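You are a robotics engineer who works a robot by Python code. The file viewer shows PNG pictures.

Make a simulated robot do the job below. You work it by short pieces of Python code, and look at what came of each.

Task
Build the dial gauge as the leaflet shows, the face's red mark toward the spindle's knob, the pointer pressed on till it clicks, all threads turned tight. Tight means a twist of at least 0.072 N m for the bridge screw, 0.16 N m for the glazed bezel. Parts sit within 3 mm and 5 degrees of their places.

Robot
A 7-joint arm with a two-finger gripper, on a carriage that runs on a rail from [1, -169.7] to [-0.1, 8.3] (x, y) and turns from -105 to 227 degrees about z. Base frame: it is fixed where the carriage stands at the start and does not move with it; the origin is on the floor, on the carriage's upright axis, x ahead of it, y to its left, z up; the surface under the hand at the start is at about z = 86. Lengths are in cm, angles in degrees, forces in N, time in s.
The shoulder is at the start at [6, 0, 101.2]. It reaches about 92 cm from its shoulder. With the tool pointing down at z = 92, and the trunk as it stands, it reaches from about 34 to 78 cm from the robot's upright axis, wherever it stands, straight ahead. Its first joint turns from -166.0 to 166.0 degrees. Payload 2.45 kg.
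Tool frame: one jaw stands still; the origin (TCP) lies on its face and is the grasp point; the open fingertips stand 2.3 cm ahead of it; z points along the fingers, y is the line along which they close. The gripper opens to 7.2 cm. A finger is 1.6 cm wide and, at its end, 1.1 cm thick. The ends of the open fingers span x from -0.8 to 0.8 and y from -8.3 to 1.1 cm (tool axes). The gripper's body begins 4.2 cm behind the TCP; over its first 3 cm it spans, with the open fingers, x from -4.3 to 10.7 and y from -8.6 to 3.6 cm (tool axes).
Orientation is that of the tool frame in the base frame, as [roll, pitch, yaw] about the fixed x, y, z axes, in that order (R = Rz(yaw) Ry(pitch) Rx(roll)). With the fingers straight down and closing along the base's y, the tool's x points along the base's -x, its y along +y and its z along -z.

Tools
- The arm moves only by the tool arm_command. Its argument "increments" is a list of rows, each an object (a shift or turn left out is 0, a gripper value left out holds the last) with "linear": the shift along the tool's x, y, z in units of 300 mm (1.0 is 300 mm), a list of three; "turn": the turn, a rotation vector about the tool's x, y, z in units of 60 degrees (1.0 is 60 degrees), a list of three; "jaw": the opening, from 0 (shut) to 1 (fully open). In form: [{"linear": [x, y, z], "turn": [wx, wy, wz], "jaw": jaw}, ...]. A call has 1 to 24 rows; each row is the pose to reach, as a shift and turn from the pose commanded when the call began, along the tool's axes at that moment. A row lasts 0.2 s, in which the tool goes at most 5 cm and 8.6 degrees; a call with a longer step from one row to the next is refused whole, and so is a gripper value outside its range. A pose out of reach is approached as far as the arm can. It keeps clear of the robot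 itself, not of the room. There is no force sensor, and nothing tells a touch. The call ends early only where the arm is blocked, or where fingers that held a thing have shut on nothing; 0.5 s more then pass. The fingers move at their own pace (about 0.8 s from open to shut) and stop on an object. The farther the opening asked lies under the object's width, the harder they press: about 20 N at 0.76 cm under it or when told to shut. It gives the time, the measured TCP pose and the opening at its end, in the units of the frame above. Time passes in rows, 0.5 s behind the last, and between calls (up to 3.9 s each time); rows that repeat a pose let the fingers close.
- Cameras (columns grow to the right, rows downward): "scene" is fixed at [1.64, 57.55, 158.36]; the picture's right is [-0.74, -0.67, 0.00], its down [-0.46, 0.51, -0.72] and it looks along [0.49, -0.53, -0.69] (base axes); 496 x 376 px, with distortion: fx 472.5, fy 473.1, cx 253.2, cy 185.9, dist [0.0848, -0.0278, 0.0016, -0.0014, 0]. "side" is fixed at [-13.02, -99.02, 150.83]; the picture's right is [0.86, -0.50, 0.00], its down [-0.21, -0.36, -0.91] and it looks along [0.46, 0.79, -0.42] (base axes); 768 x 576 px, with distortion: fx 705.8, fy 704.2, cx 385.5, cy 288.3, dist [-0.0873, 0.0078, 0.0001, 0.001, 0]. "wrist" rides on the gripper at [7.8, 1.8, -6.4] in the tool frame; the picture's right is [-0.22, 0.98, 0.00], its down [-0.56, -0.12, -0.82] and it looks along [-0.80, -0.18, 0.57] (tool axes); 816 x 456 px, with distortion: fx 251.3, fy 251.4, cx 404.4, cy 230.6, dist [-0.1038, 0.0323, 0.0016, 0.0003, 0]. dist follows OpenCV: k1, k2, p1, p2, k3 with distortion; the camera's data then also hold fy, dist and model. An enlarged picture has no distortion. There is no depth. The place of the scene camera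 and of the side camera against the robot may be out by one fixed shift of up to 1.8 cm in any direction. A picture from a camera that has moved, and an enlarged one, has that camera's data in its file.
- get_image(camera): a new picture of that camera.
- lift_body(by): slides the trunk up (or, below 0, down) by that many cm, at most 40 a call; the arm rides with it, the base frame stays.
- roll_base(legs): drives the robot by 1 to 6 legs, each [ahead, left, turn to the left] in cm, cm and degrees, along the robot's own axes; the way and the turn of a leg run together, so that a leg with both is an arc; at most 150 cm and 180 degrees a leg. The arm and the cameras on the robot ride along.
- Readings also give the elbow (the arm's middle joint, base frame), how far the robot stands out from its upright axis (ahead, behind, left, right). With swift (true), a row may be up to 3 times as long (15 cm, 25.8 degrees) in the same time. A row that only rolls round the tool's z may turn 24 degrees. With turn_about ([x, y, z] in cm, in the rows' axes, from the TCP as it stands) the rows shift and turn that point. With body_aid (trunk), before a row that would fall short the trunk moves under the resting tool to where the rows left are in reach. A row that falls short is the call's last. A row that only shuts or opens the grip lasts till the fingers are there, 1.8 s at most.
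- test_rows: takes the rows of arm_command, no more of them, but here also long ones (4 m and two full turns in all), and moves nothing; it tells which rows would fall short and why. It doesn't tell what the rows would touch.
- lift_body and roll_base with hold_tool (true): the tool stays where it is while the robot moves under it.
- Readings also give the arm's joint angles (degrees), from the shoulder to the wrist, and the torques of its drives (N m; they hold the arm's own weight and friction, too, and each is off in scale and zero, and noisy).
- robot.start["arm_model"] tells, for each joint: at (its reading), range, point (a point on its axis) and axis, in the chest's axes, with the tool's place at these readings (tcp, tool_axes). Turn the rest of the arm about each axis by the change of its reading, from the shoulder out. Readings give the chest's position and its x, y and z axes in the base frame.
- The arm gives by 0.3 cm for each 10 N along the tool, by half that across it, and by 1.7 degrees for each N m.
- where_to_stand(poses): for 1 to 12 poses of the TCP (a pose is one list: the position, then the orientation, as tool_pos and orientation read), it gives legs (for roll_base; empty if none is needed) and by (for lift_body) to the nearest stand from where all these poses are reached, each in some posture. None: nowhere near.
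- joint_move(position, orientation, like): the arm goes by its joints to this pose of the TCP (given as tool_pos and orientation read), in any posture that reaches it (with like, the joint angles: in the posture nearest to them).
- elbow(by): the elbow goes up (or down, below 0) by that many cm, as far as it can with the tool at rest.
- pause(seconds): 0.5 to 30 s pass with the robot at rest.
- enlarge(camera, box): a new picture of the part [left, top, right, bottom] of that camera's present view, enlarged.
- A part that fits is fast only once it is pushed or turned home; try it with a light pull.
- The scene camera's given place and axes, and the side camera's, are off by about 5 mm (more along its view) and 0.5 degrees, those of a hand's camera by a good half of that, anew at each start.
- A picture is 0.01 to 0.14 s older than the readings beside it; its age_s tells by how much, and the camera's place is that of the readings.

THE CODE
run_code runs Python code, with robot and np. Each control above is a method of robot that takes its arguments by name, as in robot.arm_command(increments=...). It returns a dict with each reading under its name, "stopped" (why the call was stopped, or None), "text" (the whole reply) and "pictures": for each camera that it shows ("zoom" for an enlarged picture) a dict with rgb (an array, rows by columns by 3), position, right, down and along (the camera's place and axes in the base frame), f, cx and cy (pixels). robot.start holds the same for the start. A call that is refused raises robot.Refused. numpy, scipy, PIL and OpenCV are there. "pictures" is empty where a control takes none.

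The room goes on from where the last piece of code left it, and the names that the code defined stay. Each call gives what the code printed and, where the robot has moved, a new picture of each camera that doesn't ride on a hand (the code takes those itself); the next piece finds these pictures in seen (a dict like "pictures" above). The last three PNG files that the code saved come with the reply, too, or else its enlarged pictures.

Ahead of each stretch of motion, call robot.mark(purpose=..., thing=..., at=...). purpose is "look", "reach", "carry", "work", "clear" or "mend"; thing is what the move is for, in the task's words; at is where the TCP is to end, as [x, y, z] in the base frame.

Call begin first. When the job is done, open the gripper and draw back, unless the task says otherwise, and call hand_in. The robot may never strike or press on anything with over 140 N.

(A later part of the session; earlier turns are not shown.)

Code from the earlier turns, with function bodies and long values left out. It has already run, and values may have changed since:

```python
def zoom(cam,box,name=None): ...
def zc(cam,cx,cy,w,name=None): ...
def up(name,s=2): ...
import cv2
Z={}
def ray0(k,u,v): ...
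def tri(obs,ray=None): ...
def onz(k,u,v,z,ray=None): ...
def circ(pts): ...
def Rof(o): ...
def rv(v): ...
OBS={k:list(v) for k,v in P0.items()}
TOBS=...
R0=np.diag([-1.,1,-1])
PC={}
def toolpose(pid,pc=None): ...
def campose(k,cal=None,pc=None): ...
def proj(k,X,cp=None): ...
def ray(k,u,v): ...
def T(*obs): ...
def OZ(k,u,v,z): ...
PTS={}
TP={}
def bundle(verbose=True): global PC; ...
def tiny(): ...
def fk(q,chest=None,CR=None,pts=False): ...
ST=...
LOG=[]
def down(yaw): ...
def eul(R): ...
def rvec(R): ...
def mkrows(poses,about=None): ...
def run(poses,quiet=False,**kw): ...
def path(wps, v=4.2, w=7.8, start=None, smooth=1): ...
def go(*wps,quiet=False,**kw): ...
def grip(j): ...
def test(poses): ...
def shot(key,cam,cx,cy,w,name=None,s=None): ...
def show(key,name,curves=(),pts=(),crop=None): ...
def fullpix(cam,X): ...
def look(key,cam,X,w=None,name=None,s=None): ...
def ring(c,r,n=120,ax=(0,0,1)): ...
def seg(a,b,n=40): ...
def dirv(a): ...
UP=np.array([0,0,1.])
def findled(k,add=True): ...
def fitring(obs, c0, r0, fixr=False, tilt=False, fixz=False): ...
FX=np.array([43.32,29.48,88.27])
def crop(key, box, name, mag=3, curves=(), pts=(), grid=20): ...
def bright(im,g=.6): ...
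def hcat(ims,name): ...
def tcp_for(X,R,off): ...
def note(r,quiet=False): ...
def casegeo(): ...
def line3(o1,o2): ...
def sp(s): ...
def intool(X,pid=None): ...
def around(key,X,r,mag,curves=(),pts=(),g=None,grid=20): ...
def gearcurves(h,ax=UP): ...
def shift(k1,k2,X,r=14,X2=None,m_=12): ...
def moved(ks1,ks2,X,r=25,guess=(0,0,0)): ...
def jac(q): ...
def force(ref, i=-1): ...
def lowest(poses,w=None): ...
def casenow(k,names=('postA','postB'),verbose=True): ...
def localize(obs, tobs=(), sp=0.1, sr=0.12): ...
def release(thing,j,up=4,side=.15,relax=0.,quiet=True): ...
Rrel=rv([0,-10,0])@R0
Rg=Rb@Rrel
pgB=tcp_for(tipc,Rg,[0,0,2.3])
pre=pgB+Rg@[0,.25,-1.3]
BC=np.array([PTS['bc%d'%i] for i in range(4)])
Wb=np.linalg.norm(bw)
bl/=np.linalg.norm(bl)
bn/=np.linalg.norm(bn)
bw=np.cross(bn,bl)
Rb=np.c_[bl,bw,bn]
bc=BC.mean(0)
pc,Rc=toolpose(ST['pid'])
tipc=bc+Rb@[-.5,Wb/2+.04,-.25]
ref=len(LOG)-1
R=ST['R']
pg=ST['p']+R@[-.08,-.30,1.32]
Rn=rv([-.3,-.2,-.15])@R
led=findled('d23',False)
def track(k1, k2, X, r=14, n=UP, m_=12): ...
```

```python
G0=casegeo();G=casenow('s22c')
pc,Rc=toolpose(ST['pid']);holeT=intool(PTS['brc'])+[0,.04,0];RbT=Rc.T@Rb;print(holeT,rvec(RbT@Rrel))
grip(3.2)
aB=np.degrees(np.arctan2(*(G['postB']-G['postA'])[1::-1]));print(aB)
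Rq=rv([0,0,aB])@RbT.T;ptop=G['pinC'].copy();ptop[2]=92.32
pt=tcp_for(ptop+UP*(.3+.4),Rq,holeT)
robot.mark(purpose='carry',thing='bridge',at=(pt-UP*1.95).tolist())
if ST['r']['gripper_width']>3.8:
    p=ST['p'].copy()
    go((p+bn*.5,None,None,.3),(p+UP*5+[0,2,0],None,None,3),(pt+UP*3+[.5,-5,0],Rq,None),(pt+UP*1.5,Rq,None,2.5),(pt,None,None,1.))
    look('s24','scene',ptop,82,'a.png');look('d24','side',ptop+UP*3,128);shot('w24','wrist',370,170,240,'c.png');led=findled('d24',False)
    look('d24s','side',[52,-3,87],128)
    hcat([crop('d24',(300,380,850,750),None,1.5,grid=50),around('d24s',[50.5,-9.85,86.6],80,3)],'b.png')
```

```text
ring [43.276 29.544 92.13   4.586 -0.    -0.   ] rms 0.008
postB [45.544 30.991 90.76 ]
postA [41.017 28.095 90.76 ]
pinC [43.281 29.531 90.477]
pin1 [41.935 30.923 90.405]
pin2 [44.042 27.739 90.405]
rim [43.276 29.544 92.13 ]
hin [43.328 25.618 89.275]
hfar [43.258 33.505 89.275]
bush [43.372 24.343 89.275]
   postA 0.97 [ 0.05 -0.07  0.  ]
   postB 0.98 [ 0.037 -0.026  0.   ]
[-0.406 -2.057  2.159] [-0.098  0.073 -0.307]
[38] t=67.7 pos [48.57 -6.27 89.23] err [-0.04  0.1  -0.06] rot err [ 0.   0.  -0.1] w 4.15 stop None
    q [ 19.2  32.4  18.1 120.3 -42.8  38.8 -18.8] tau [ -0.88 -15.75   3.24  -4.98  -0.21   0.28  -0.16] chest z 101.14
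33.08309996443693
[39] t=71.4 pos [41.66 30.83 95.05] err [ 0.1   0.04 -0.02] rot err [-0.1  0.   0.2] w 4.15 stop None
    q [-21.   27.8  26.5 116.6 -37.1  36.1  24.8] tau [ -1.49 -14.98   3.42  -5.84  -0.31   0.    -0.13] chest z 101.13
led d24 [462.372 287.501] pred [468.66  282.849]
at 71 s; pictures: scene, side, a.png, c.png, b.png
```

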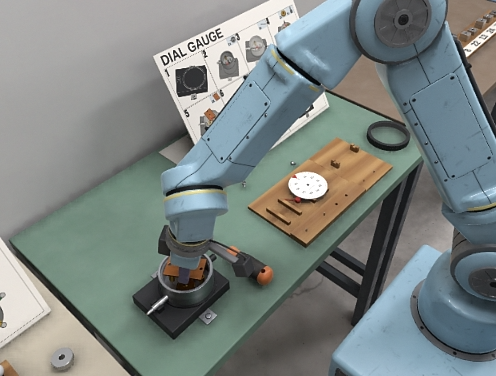

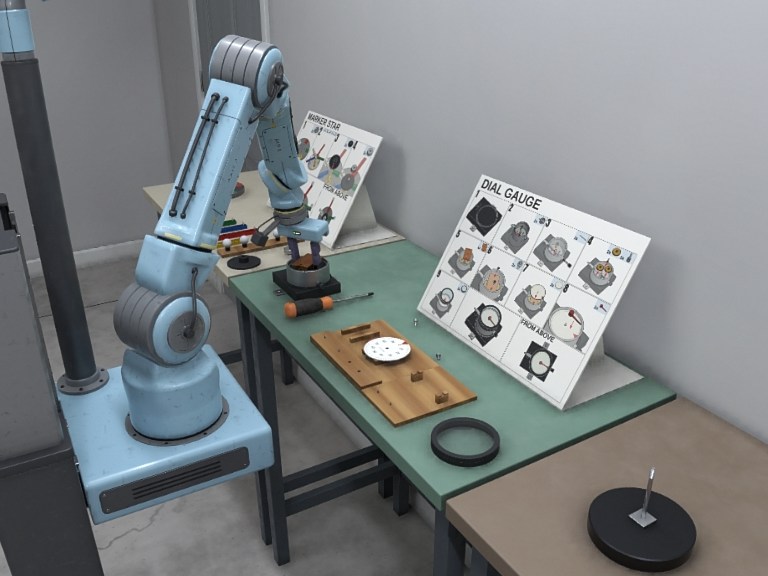

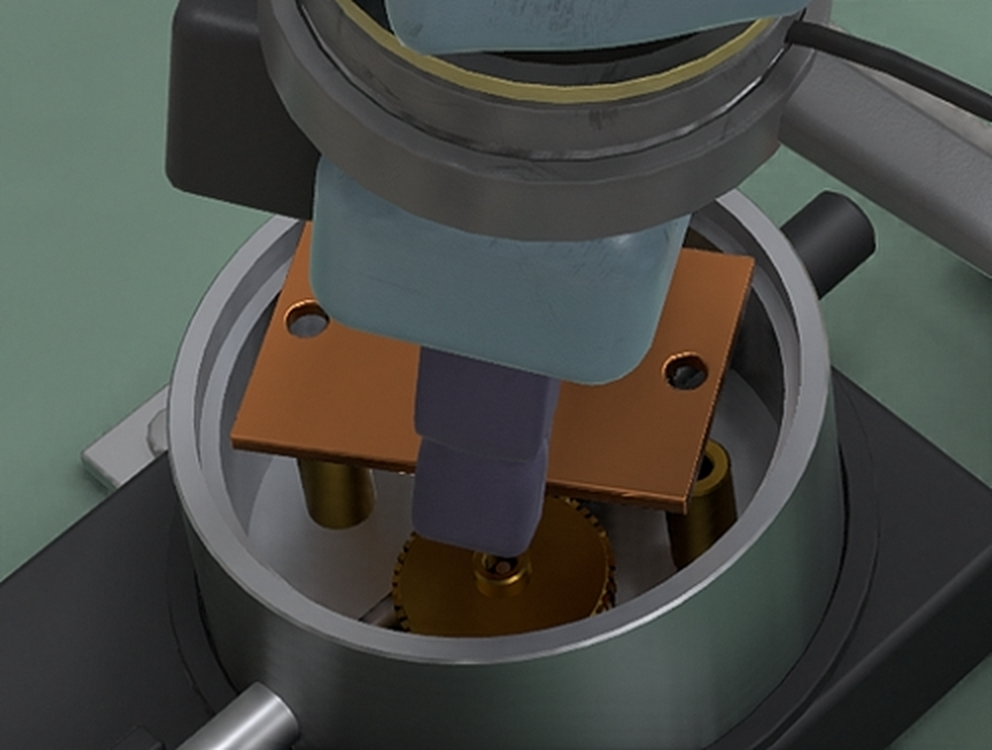

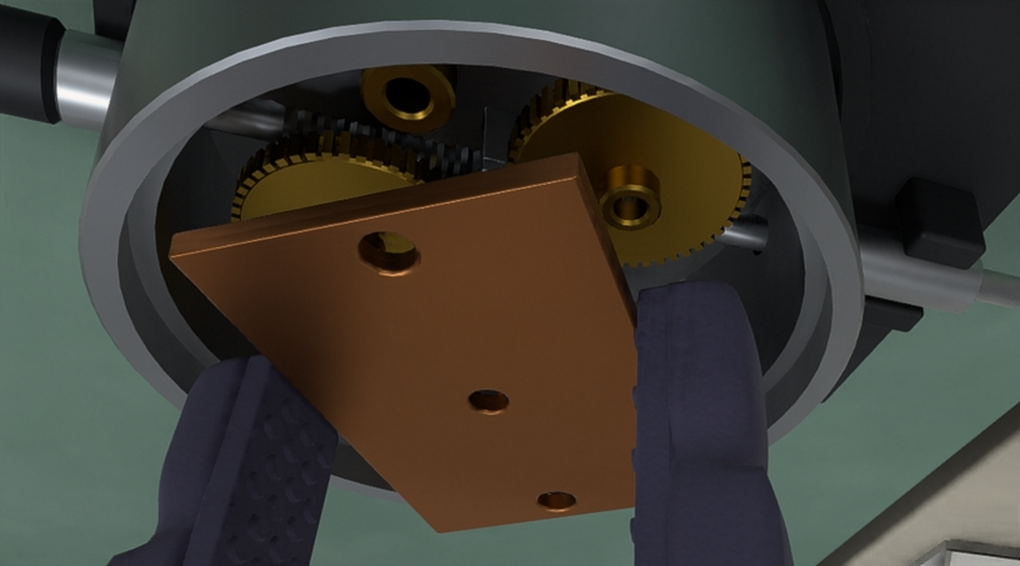

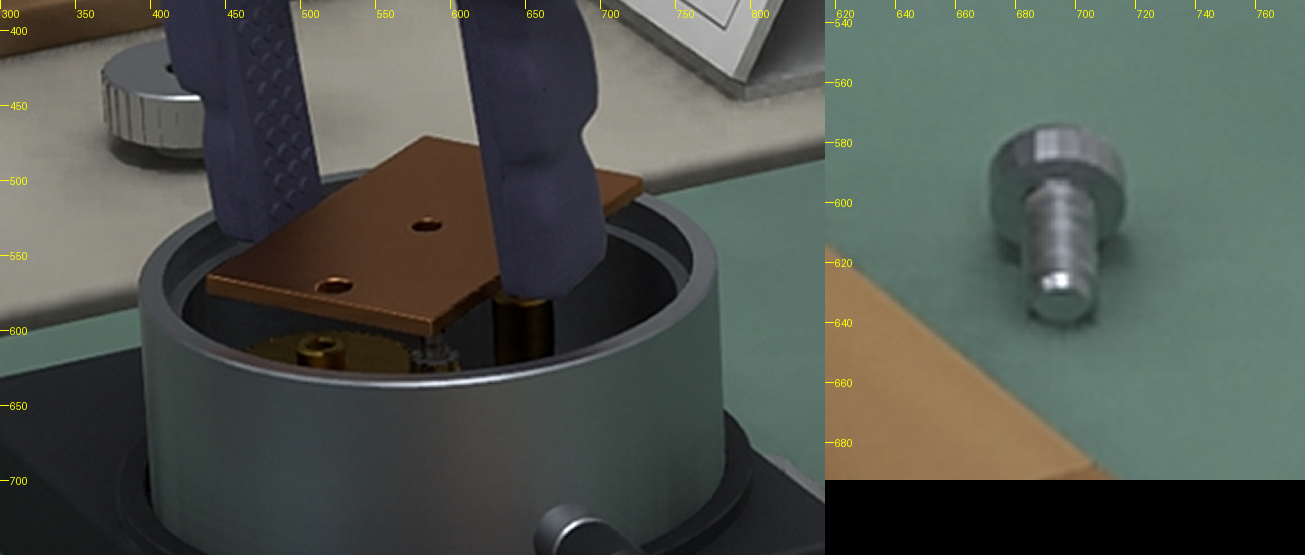

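```python
localize([('w24',G['postA'],408,97)],[('d24',TP['led'],*led),('d24',TP['f-'],514,497)][:1])
hA=T(('s24',686,370),('d24',522,570));print(hA,T(('s24',686,370),('d24',522,570),('w24',389,254)))
c1=T(('s24',232,436),('d24',583,470));c2=T(('s24',686,499),('d24',438,563));c3=T(('s24',754,258),('d24',586,592));print(c1,c2,c3)
hB=OZ('s24',308,318,hA[0][2]+c1[0][2]-c2[0][2]);print(hB,T(('s24',308,318),('w24',556,501)));hc=(hA[0]+hB)/2;print('centre',hc,OZ('d24',584,529,hc[2]),np.degrees(np.arctan2(*(hB-hA[0])[1::-1])),np.degrees(np.arctan2(*(c1[0]-c2[0])[1::-1])))
pc,Rc=toolpose(ST['pid']);print(pc+Rc@holeT,ptop,G['postA'],G['postB'])
hcat([around('s22c',ptop-UP*.8,75,4,[seg(ptop,ptop-UP*1.6,8)]),around('d22c',ptop-UP*.8,50,6,[seg(ptop,ptop-UP*1.6,8)],g=.7)],'a.png')
```

```text
loc [-0.154 -0.054 -0.052 -0.013 -0.047 -0.015] res [-0.2  0.2  0.7 -0.4] vs cmd [-0.05  -0.017 -0.075]
(array([41.056, 27.99 , 92.912]), [0.012, 0.012]) (array([41.058, 27.992, 92.916]), [0.009, 0.016, 0.008])
(array([44.854, 32.914, 92.954]), [0.014, 0.014]) (array([39.532, 29.438, 92.88 ]), [0.004, 0.004]) (array([41.782, 26.016, 92.903]), [0.006, 0.006])
[45.569 30.933 92.986] (array([45.573, 30.931, 92.978]), [0.001, 0.001])
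centre [43.312 29.461 92.949] [43.318 29.471 92.949] 33.11363001502575 33.14928036081642
[43.279 29.468 92.948] [43.324 29.483 92.32 ] [41.073 28.029 90.76 ] [45.575 30.962 90.76 ]
at 71 s; pictures: a.png
```

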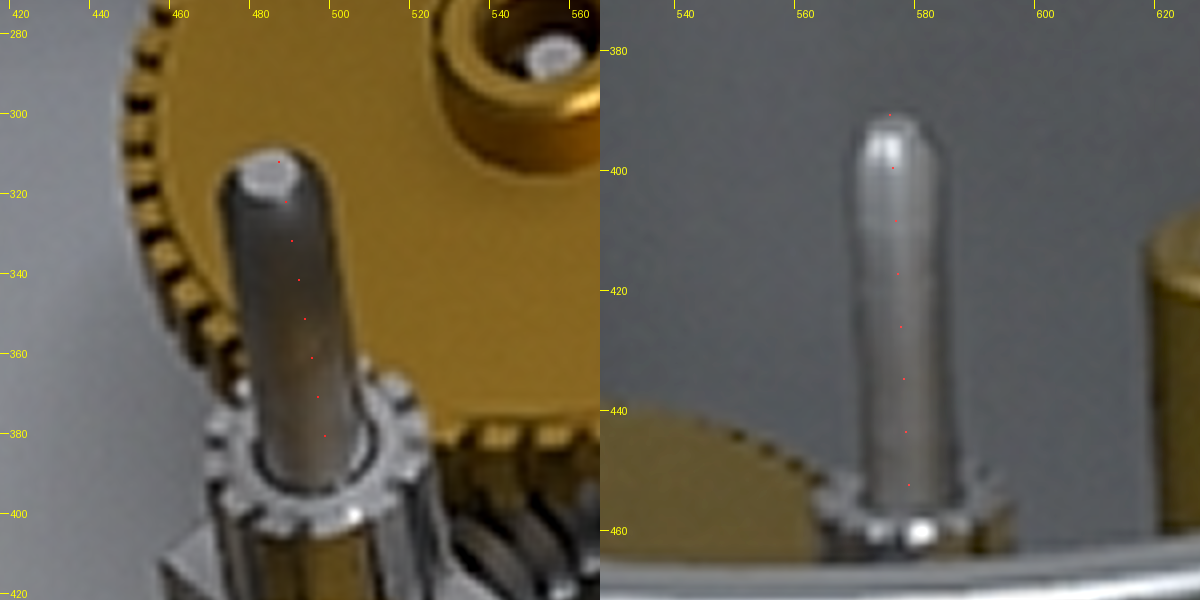

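```python
print(T(('s22c',485,314.5),('d22c',576,392.5)))
ref=len(LOG)-1;p=ST['p']+[.02,.04,0]
go((p-UP*.2,None,None,.2),(p-UP*.9,None,None,.22));print(force(ref))
shot('w25','wrist',370,170,240,'a.png')
if force(ref)[2]<3:
    go((p-UP*1.92,None,None,.35));print(force(ref))
look('s26','scene',ptop,82,'c.png');shot('w26','wrist',370,170,240,'b.png')
```

```text
(array([43.345, 29.509, 92.272]), [0.002, 0.002])
[40] t=72.7 pos [41.52 30.88 94.04] err [-0.06  0.05 -0.13] rot err [-0.1  0.   0.2] w 4.15 stop None
    q [-21.7  28.7  25.6 116.9 -37.7  34.7  25.9] tau [ -1.34 -15.95   3.46  -5.71  -0.27   0.03  -0.14] chest z 101.13
[ 0.8  0.8 -1.8]
[41] t=73.8 pos [41.62 30.88 93.22] err [0.04 0.05 0.07] rot err [-0.1  0.   0. ] w 4.15 stop None
    q [-22.6  29.7  24.6 117.2 -38.3  33.2  27.4] tau [ -1.28 -15.23   3.3   -5.68  -0.31  -0.02  -0.13] chest z 101.13
[ 0.   0.4 -0.2]
at 74 s; pictures: scene, side, a.png, c.png, b.png
```

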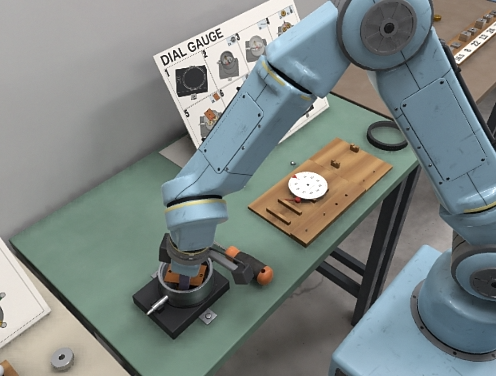

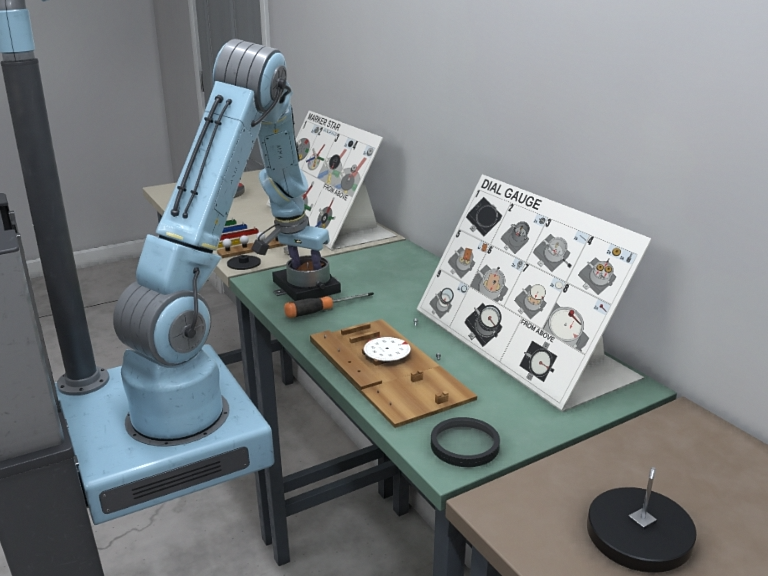

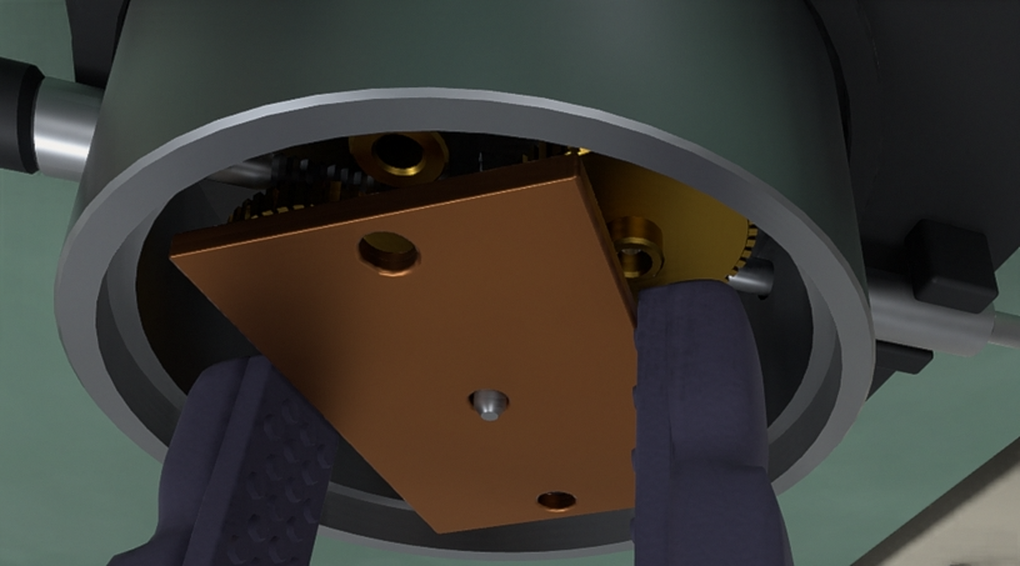

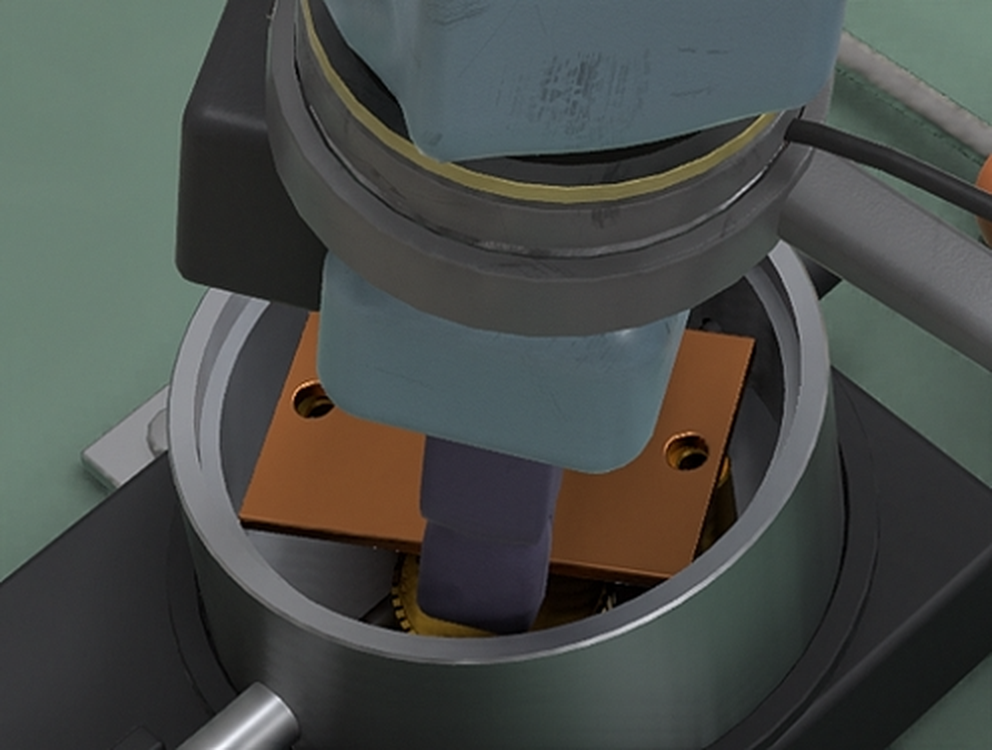

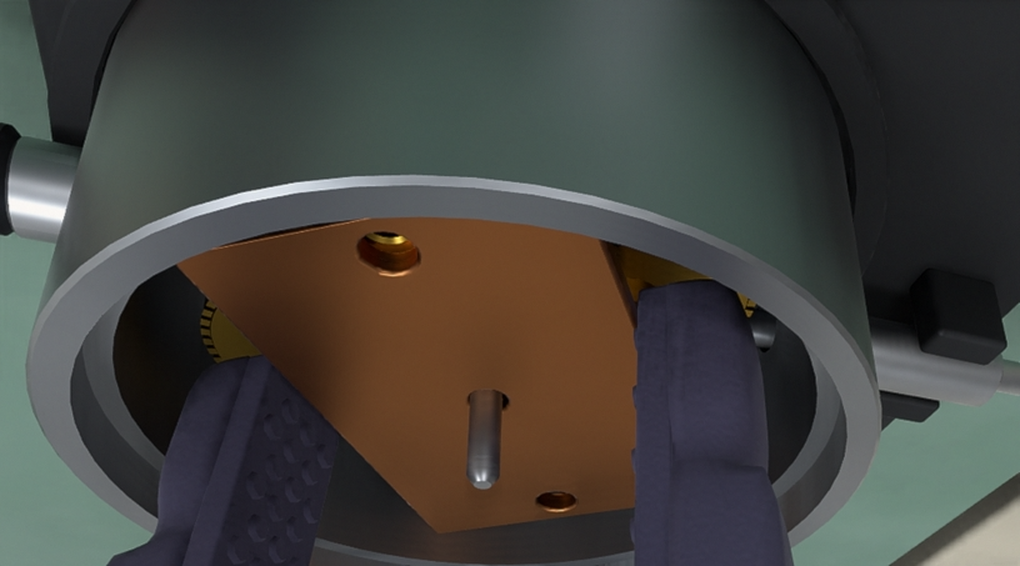

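```python
def release(thing,j,up=4,side=.15,relax=(0,0,0),quiet=True):
    p=ST['p']+relax;R=ST['R'].copy()
    rows=[(p,R,j),(p,R,j)]+path([(p+R@[0,side,0]+UP*.4,None,j,.4),(p+R@[0,side,0]+UP*up,None,j,2.5)],start=(p,R,j))
    robot.mark(purpose='clear',thing=thing,at=rows[-1][0].tolist());run(rows,quiet=quiet)
release('bridge',4.45,up=3.2,side=.12,relax=ST['R']@[0,-.02,0]-UP*.04)
sc1=PTS['screw1'];Rn=down(55)
robot.mark(purpose='reach',thing='standing bridge screw',at=tcp_for(sc1,Rn,[-.3,-.45,1.95]).tolist())
pg=tcp_for(sc1,Rn,[-.3,-.8,2.3])
go((pg+[-1.5,4,5],Rn,1.7),(pg+UP*.6,None,None,2))
look('s27','scene',sc1+UP*1,82);look('d27','side',sc1+UP*3,128);shot('w27','wrist',390,165,136,'c.png');findled('d27')
look('s27c','scene',FX+UP*2.5,82,'a.png');look('d27c','side',FX+UP*3,128)
look('s27s','scene',[51,-9.3,86.3],82);look('d27s','side',[51,-9.3,86.3],128)
hcat([around('s27s',[51,-9.3,86.3],60,4),around('d27s',[51,-9.3,86.3],60,4),around('d27',sc1,80,3)],'b.png')
```

```text
[43] t=78.0 pos [53.23  3.54 90.15] err [-0.12 -0.15 -0.08] rot err [-0.  -0.  -0.2] w 1.66 stop None
    q [ 18.1  37.6  30.7 111.2 -41.3  45.4 -35.8] tau [ -1.56 -17.14   4.59  -5.07  -0.23   0.06  -0.14] chest z 101.17
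led d27 [627.359 243.9  ] pred [623.892 250.894]
at 78 s; pictures: scene, side, c.png, a.png, b.png
```

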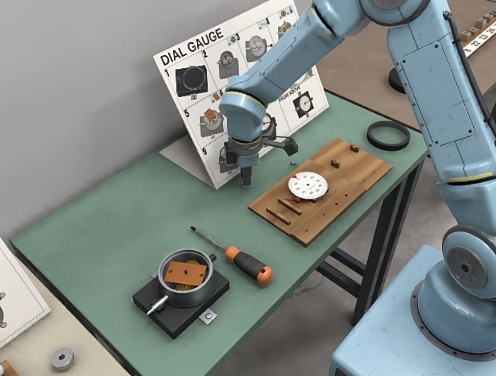

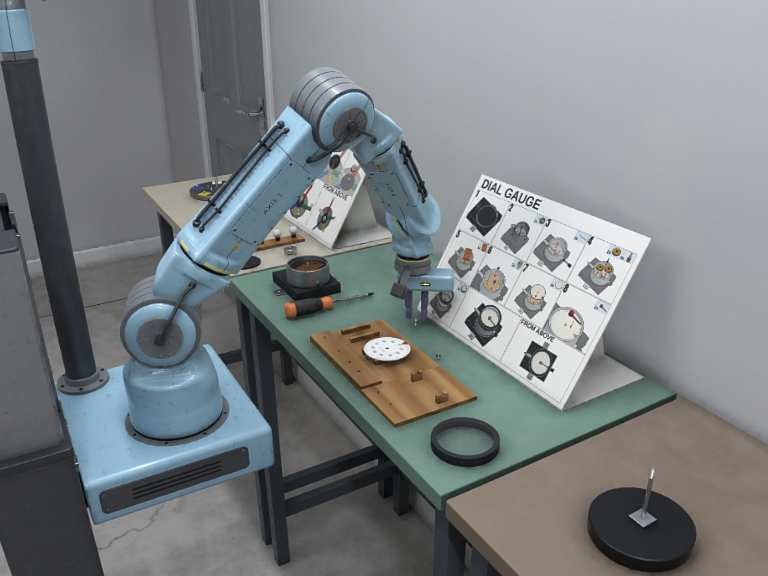

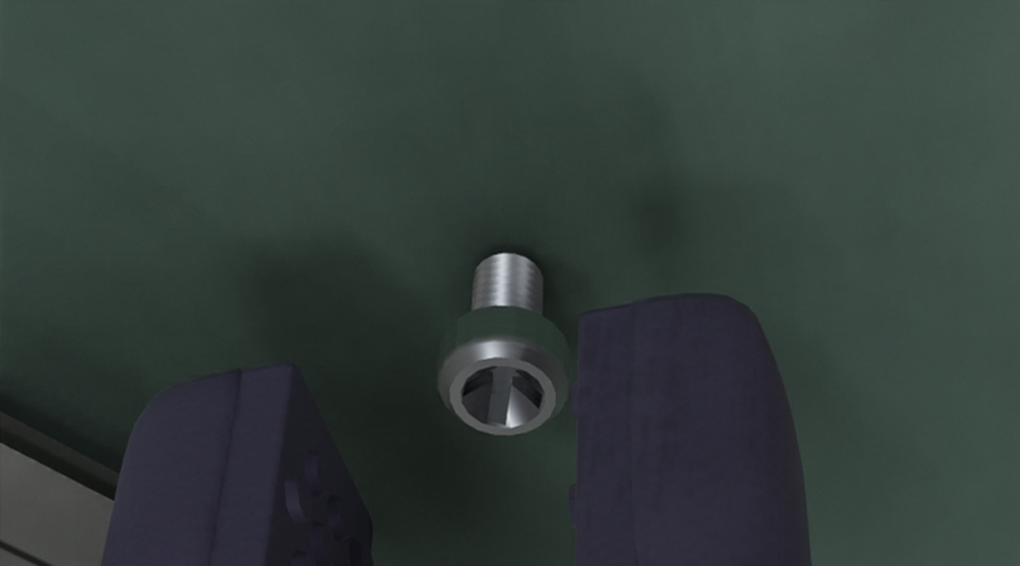

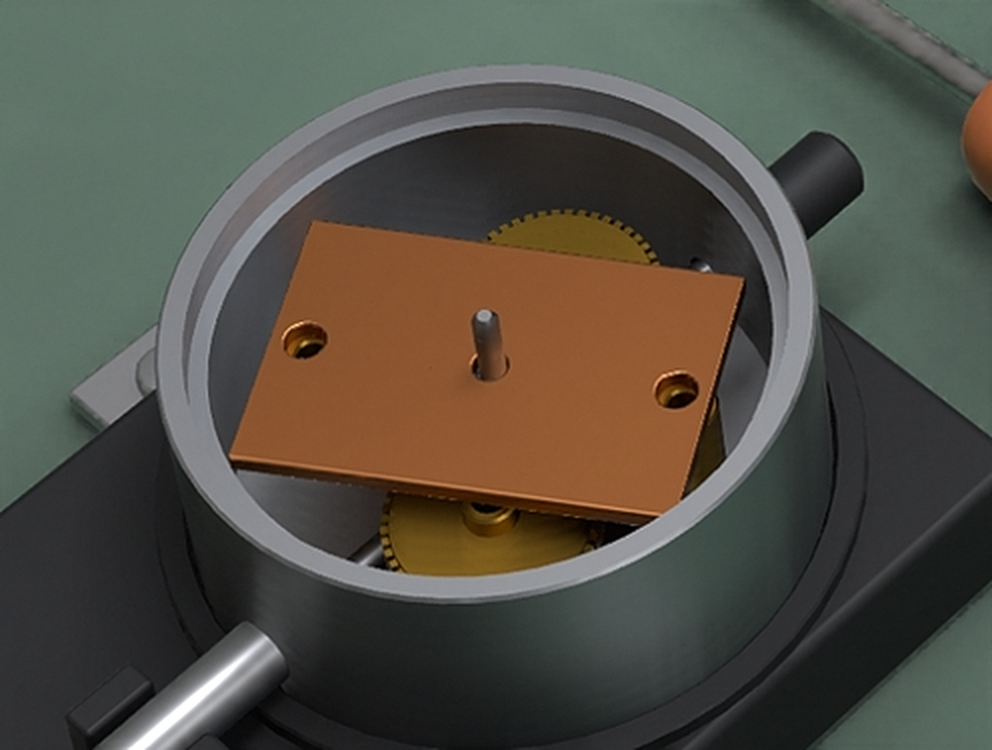

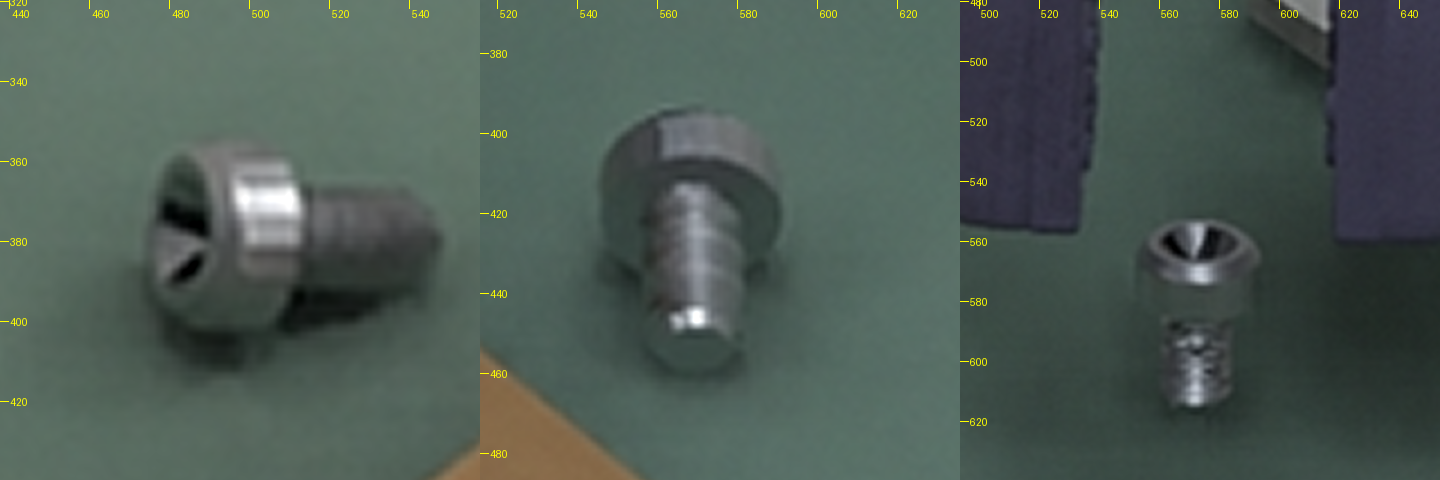

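```python
OBS['screw1']=[('s_br',121,339),('d_face',806.5,200.5),('w27',502,397),('d27',572.5,560)]
TOBS['f+']+=[('d27',533,557)]
bundle(False);sc1=PTS['screw1'];print(sc1,intool(sc1),PC[ST['pid']])
import io,contextlib
def quietly(f,*a,**k):
    with contextlib.redirect_stdout(io.StringIO()): return f(*a,**k)
G0=quietly(casegeo);G=casenow('s22c',verbose=False)
for n,uv in (('postB',(305,340)),('postA',(677,389))): print(n,G[n],OZ('s27c',*uv,91.06)-G[n])
cs=[ring(G[n]+UP*.3,.33,24) for n in ('postA','postB')]+[ring(G[n],.26,24) for n in ('postA','postB')]
hcat([around('s27c',G['postB'],40,6,cs,g=.7),around('s27c',G['postA'],40,6,cs,g=.7),around('s22c',G['postB'],40,6,cs[2:],g=.7)],'a.png')
crop('d27c',(380,320,780,480),'b.png',3)
```

```text
[54.154  3.474 87.329] [-0.375 -0.746  2.918] [0.098 0.057 0.096 0.015 0.007 0.008]
postB [45.568 30.951 90.753] [0.085 0.036 0.307]
postA [41.065 28.017 90.753] [0.074 0.018 0.307]
at 78 s; pictures: a.png, b.png
```

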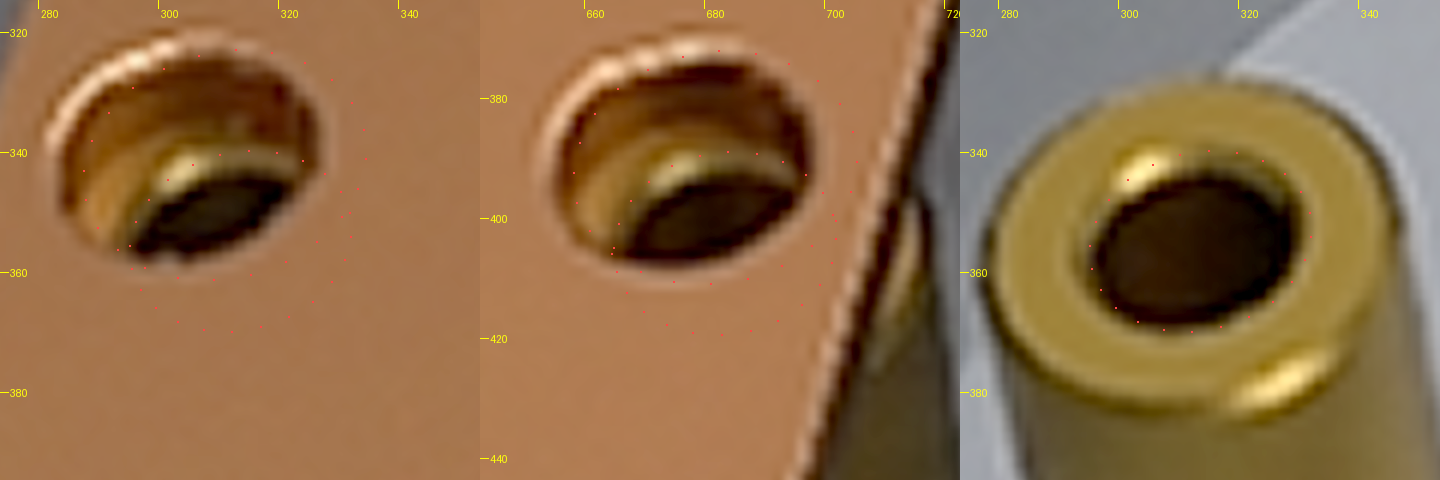

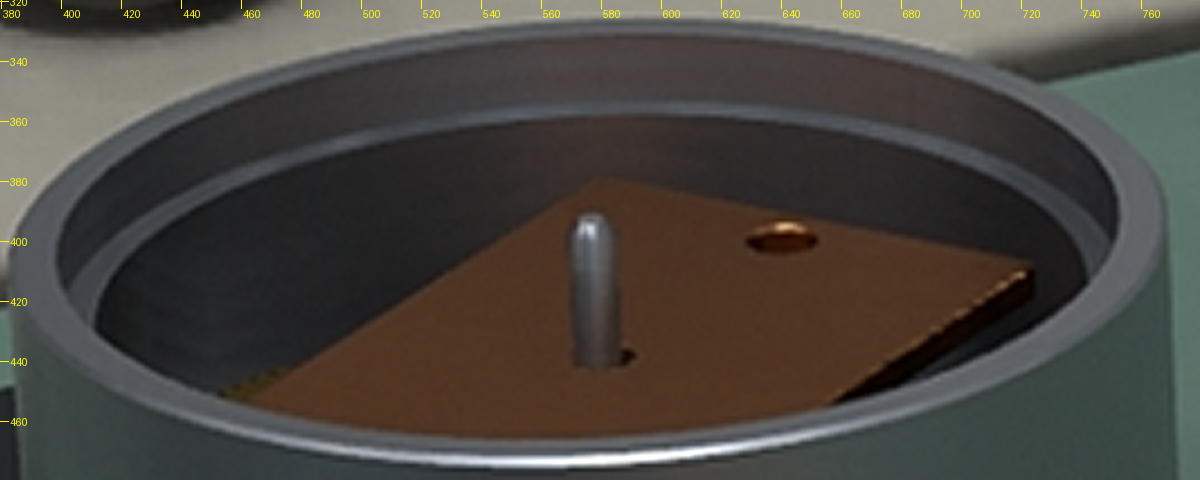

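```python
R=ST['R'];d=R@(intool(sc1)-[-.33,-.47,1.95]);pg=ST['p']+d
go((pg+R@[0,.13,-.4],None,1.3,.5),(pg,None,None,.25))
grip(0)
Rq=down(33+25);scT=np.array([-.33,-.43,1.95]);LS=1.3
hB=G['postB']+[.03,.01,.3]
pt=tcp_for(hB+UP*(LS+.35),Rq,scT)
robot.mark(purpose='carry',thing='first bridge screw',at=(pt-UP*.7).tolist())
def screwcurves(h,ax=UP): return [ring(h,.36,24,ax),ring(h-ax*.47,.45,24,ax),ring(h-ax*1.25,.24,16,ax)]
if ST['r']['gripper_width']>.6:
    go((pg+UP*1.5,None,None,1.2),(pg+UP*6+[-2,3,0],None,None,3.5),(pt+UP*2.5+[1,-4,0],Rq,None),(pt+UP*1.3,Rq,None,2.5),(pt,None,None,1.))
    look('s28','scene',hB+UP*1,82);look('d28','side',hB+UP*4,128);shot('w28','wrist',400,140,200,'b.png');led=findled('d28',False)
    localize([track('s27c','w28',G['postA']+[.07,.02,.3],35)],[('d28',TP['led'],*led)] if led is not None else []) if 0 else None
    pc,Rc=toolpose(ST['pid']);h=pc+Rc@scT;print(h,hB)
    cs=screwcurves(h)
    hcat([around('s28',h-UP*1,125,2.4,cs),around('d28',h-UP*1,75,4,cs,g=.6)],'c.png')
```

```text
[44] t=79.2 pos [53.53  3.5  89.14] err [-0.07 -0.07 -0.12] rot err [-0.  -0.  -0.2] w 1.3 stop None
    q [ 17.6  38.8  29.9 111.  -41.8  44.3 -35.1] tau [ -0.88 -17.61   4.99  -5.64  -0.12   0.22  -0.2 ] chest z 101.17
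[45] t=79.7 pos [53.53  3.51 89.15] err [-0.07 -0.06 -0.11] rot err [-0.  -0.  -0.2] w 0.78 stop None
    q [ 17.6  38.7  30.  111.  -41.8  44.3 -35.1] tau [ -0.89 -17.8    4.73  -5.21  -0.14   0.22  -0.14] chest z 101.17
[46] t=82.5 pos [45.17 31.02 94.62] err [ 0.11  0.11 -0.03] rot err [ 0.1  0.2 -0.2] w 0.78 stop None
    q [-14.   36.4  34.6 104.2 -41.6  56.  -10.9] tau [ -0.63 -17.35   5.17  -6.18  -0.13   0.3   -0.17] chest z 101.09
led d28 [615.896 259.584] pred [617.177 257.989]
[45.704 31.074 92.669] [45.598 30.961 91.053]
at 83 s; pictures: scene, side, b.png, c.png
```

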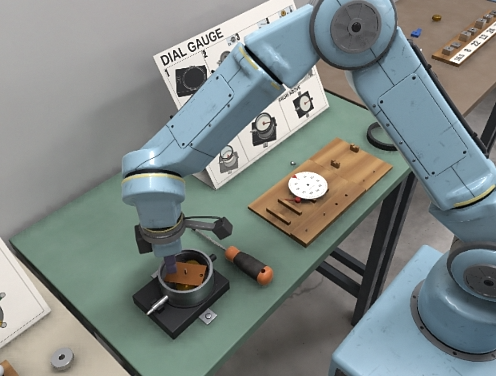

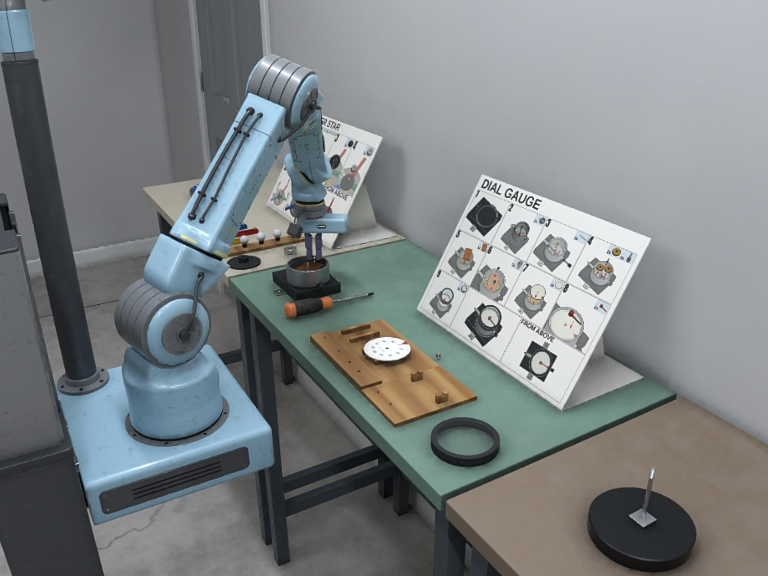

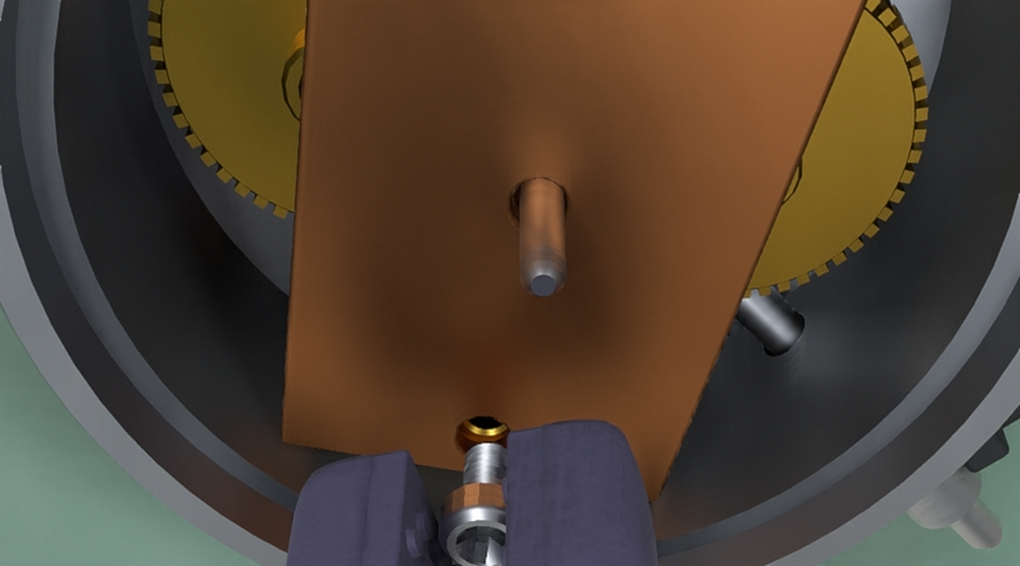

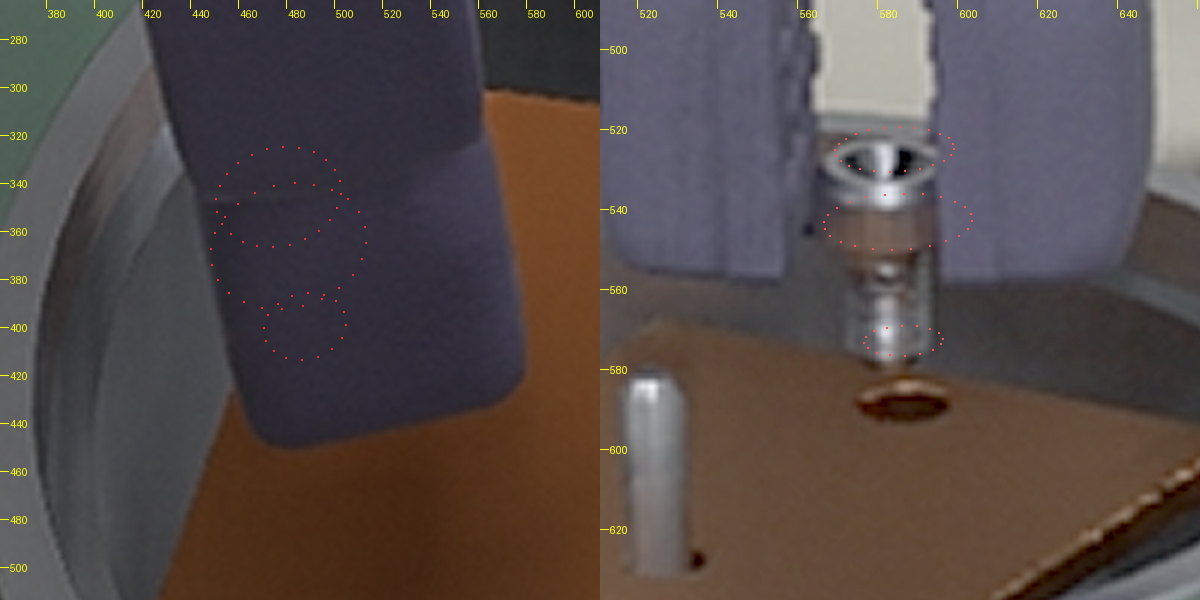

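```python
ptop=T(('s27c',485,315.5),('d27c',576,392.5))[0];print(ptop)
holeB=T(('s27c',304.5,340),('d27c',640,398.5))[0];print(holeB)
cornB=T(('s27c',313,221),('d27c',723,408))[0]
localize([('w28',ptop,542.5,285),('w28',holeB,484,436),('w28',cornB,283,442)],[('d28',TP['led'],*led),('d28',TP['f+'],556.5,557)])
h=T(('w28',483,547),('d28',580.5,527.5));print(h,intool(h[0]),h[0]-hB);h=h[0]
cs=screwcurves(h)+[ring(G['postB'],.26,16)]
hcat([around('w28',h-UP*1,100,3,cs),around('d28',h-UP*1,75,4,cs,g=.6)],'c.png')
```

```text
[43.336 29.505 92.259]
[45.657 30.995 91.076]
loc [-0.071 -0.06  -0.011  0.025  0.017 -0.028] res [ 0.3 -0.8 -0.7  1.9  0.4 -1.3 -0.2  0.2  0.2  0. ] vs cmd [ 0.04   0.051 -0.044]
(array([45.578, 30.975, 92.685]), [0.014, 0.014]) [-0.268 -0.405  1.922] [-0.02   0.014  1.633]
at 83 s; pictures: c.png
```

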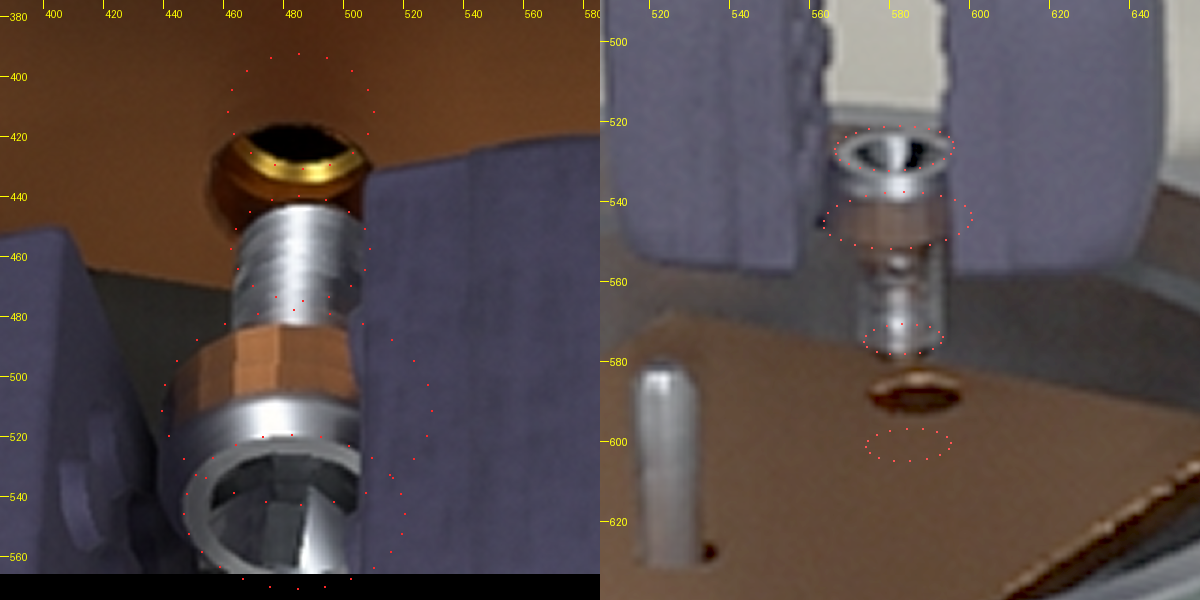

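```python
ref=len(LOG)-1;p=ST['p'].copy();scT=intool(h);h28=h.copy()
go((p+[.04,.01,-.2],None,None,.18),(p+[.04,.01,-.42],None,None,.15),(p+[-.01,-.02,-.58],None,None,.15),(p+[-.01,-.02,-.78],None,None,.15));print(force(ref))
look('d29','side',hB+UP*4,128);shot('w29','wrist',400,165,200,'b.png')
d,mx=shift('d28','d29',h28,16,h28-UP*.7);print(d*.0256,mx)
around('d29',h-UP*1,75,4,g=.6).save('c.png')
```

```text
[47] t=84.2 pos [45.16 30.94 93.83] err [ 0.11  0.05 -0.04] rot err [ 0.1  0.2 -0.2] w 0.78 stop None
    q [-14.3  37.   34.2 104.7 -41.8  54.8 -10.1] tau [ -1.15 -17.38   5.07  -6.1   -0.15   0.2   -0.13] chest z 101.09
[-0.1 -0.5  0.6]
[0.022 0.792] 0.4775034189224243
at 84 s; pictures: scene, side, b.png, c.png
```

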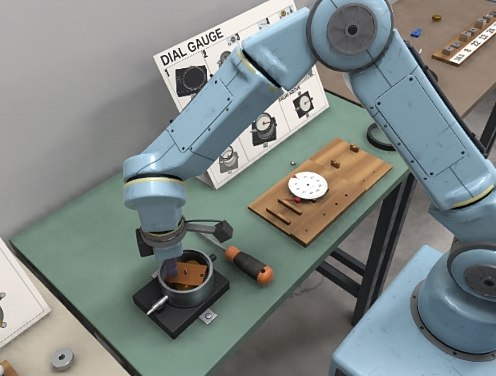

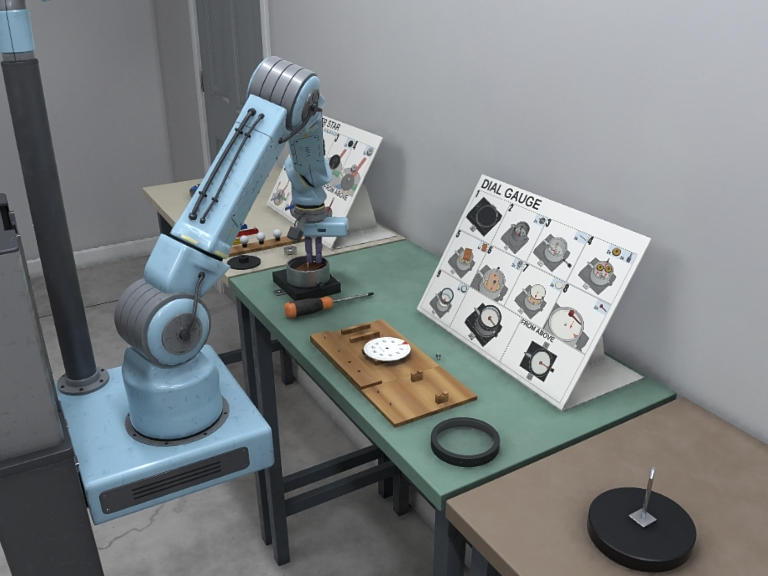

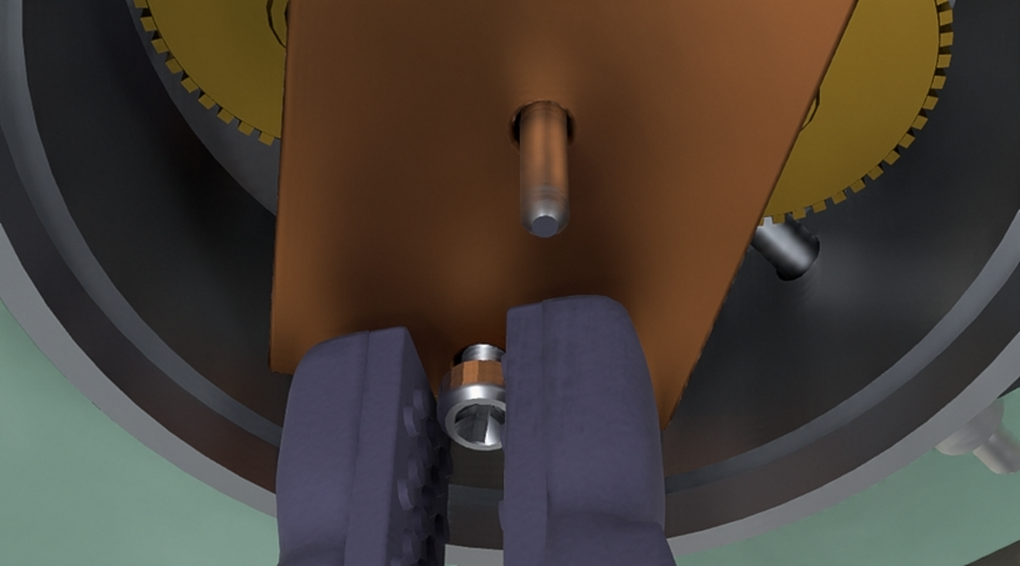

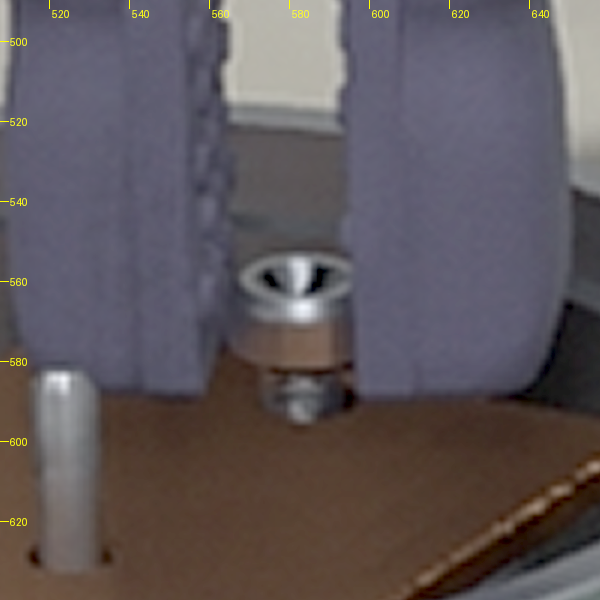

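```python
def twist(ptT,deg,dz=0,step=8,jaw=None,axis=UP,center=None):
    p0,R0_=ST['p'],ST['R'];c=p0+R0_@ptT if center is None else center;n=int(np.ceil(abs(deg)/step));out=[]
    for s in np.arange(1,n+1)/n:
        Q=rv(axis*deg*s);out.append((c+Q@(p0-c)+axis*dz*s,Q@R0_,jaw))
    return out
robot.mark(purpose='work',thing='first bridge screw',at=(ST['p']-UP*.15).tolist())
rows=twist(scT,-45,0,7.5);rows=[(p-UP*min(.06*(i+1),.16),R,j) for i,(p,R,j) in enumerate(rows)]
run(rows);print(force(ref))
look('d30','side',hB+UP*4,128);shot('w30','wrist',400,165,200,'b.png');led=findled('d30',False)
around('d30',h-UP*1,75,4,g=.6).save('c.png')
```

```text
[48] t=85.8 pos [45.25 31.32 93.79] err [0.07 0.08 0.08] rot err [-0.1 -0.1 -0. ] w 0.78 stop None
    q [-21.2  35.1  24.4 104.3 -33.5  52.1  29. ] tau [ -0.76 -16.93   3.46  -5.02  -0.03   0.4   -0.12] chest z 101.11
[0.5 1.7 2.2]
led d30 [520.732 299.97 ] pred [520.495 295.22 ]
at 86 s; pictures: scene, side, b.png, c.png
```

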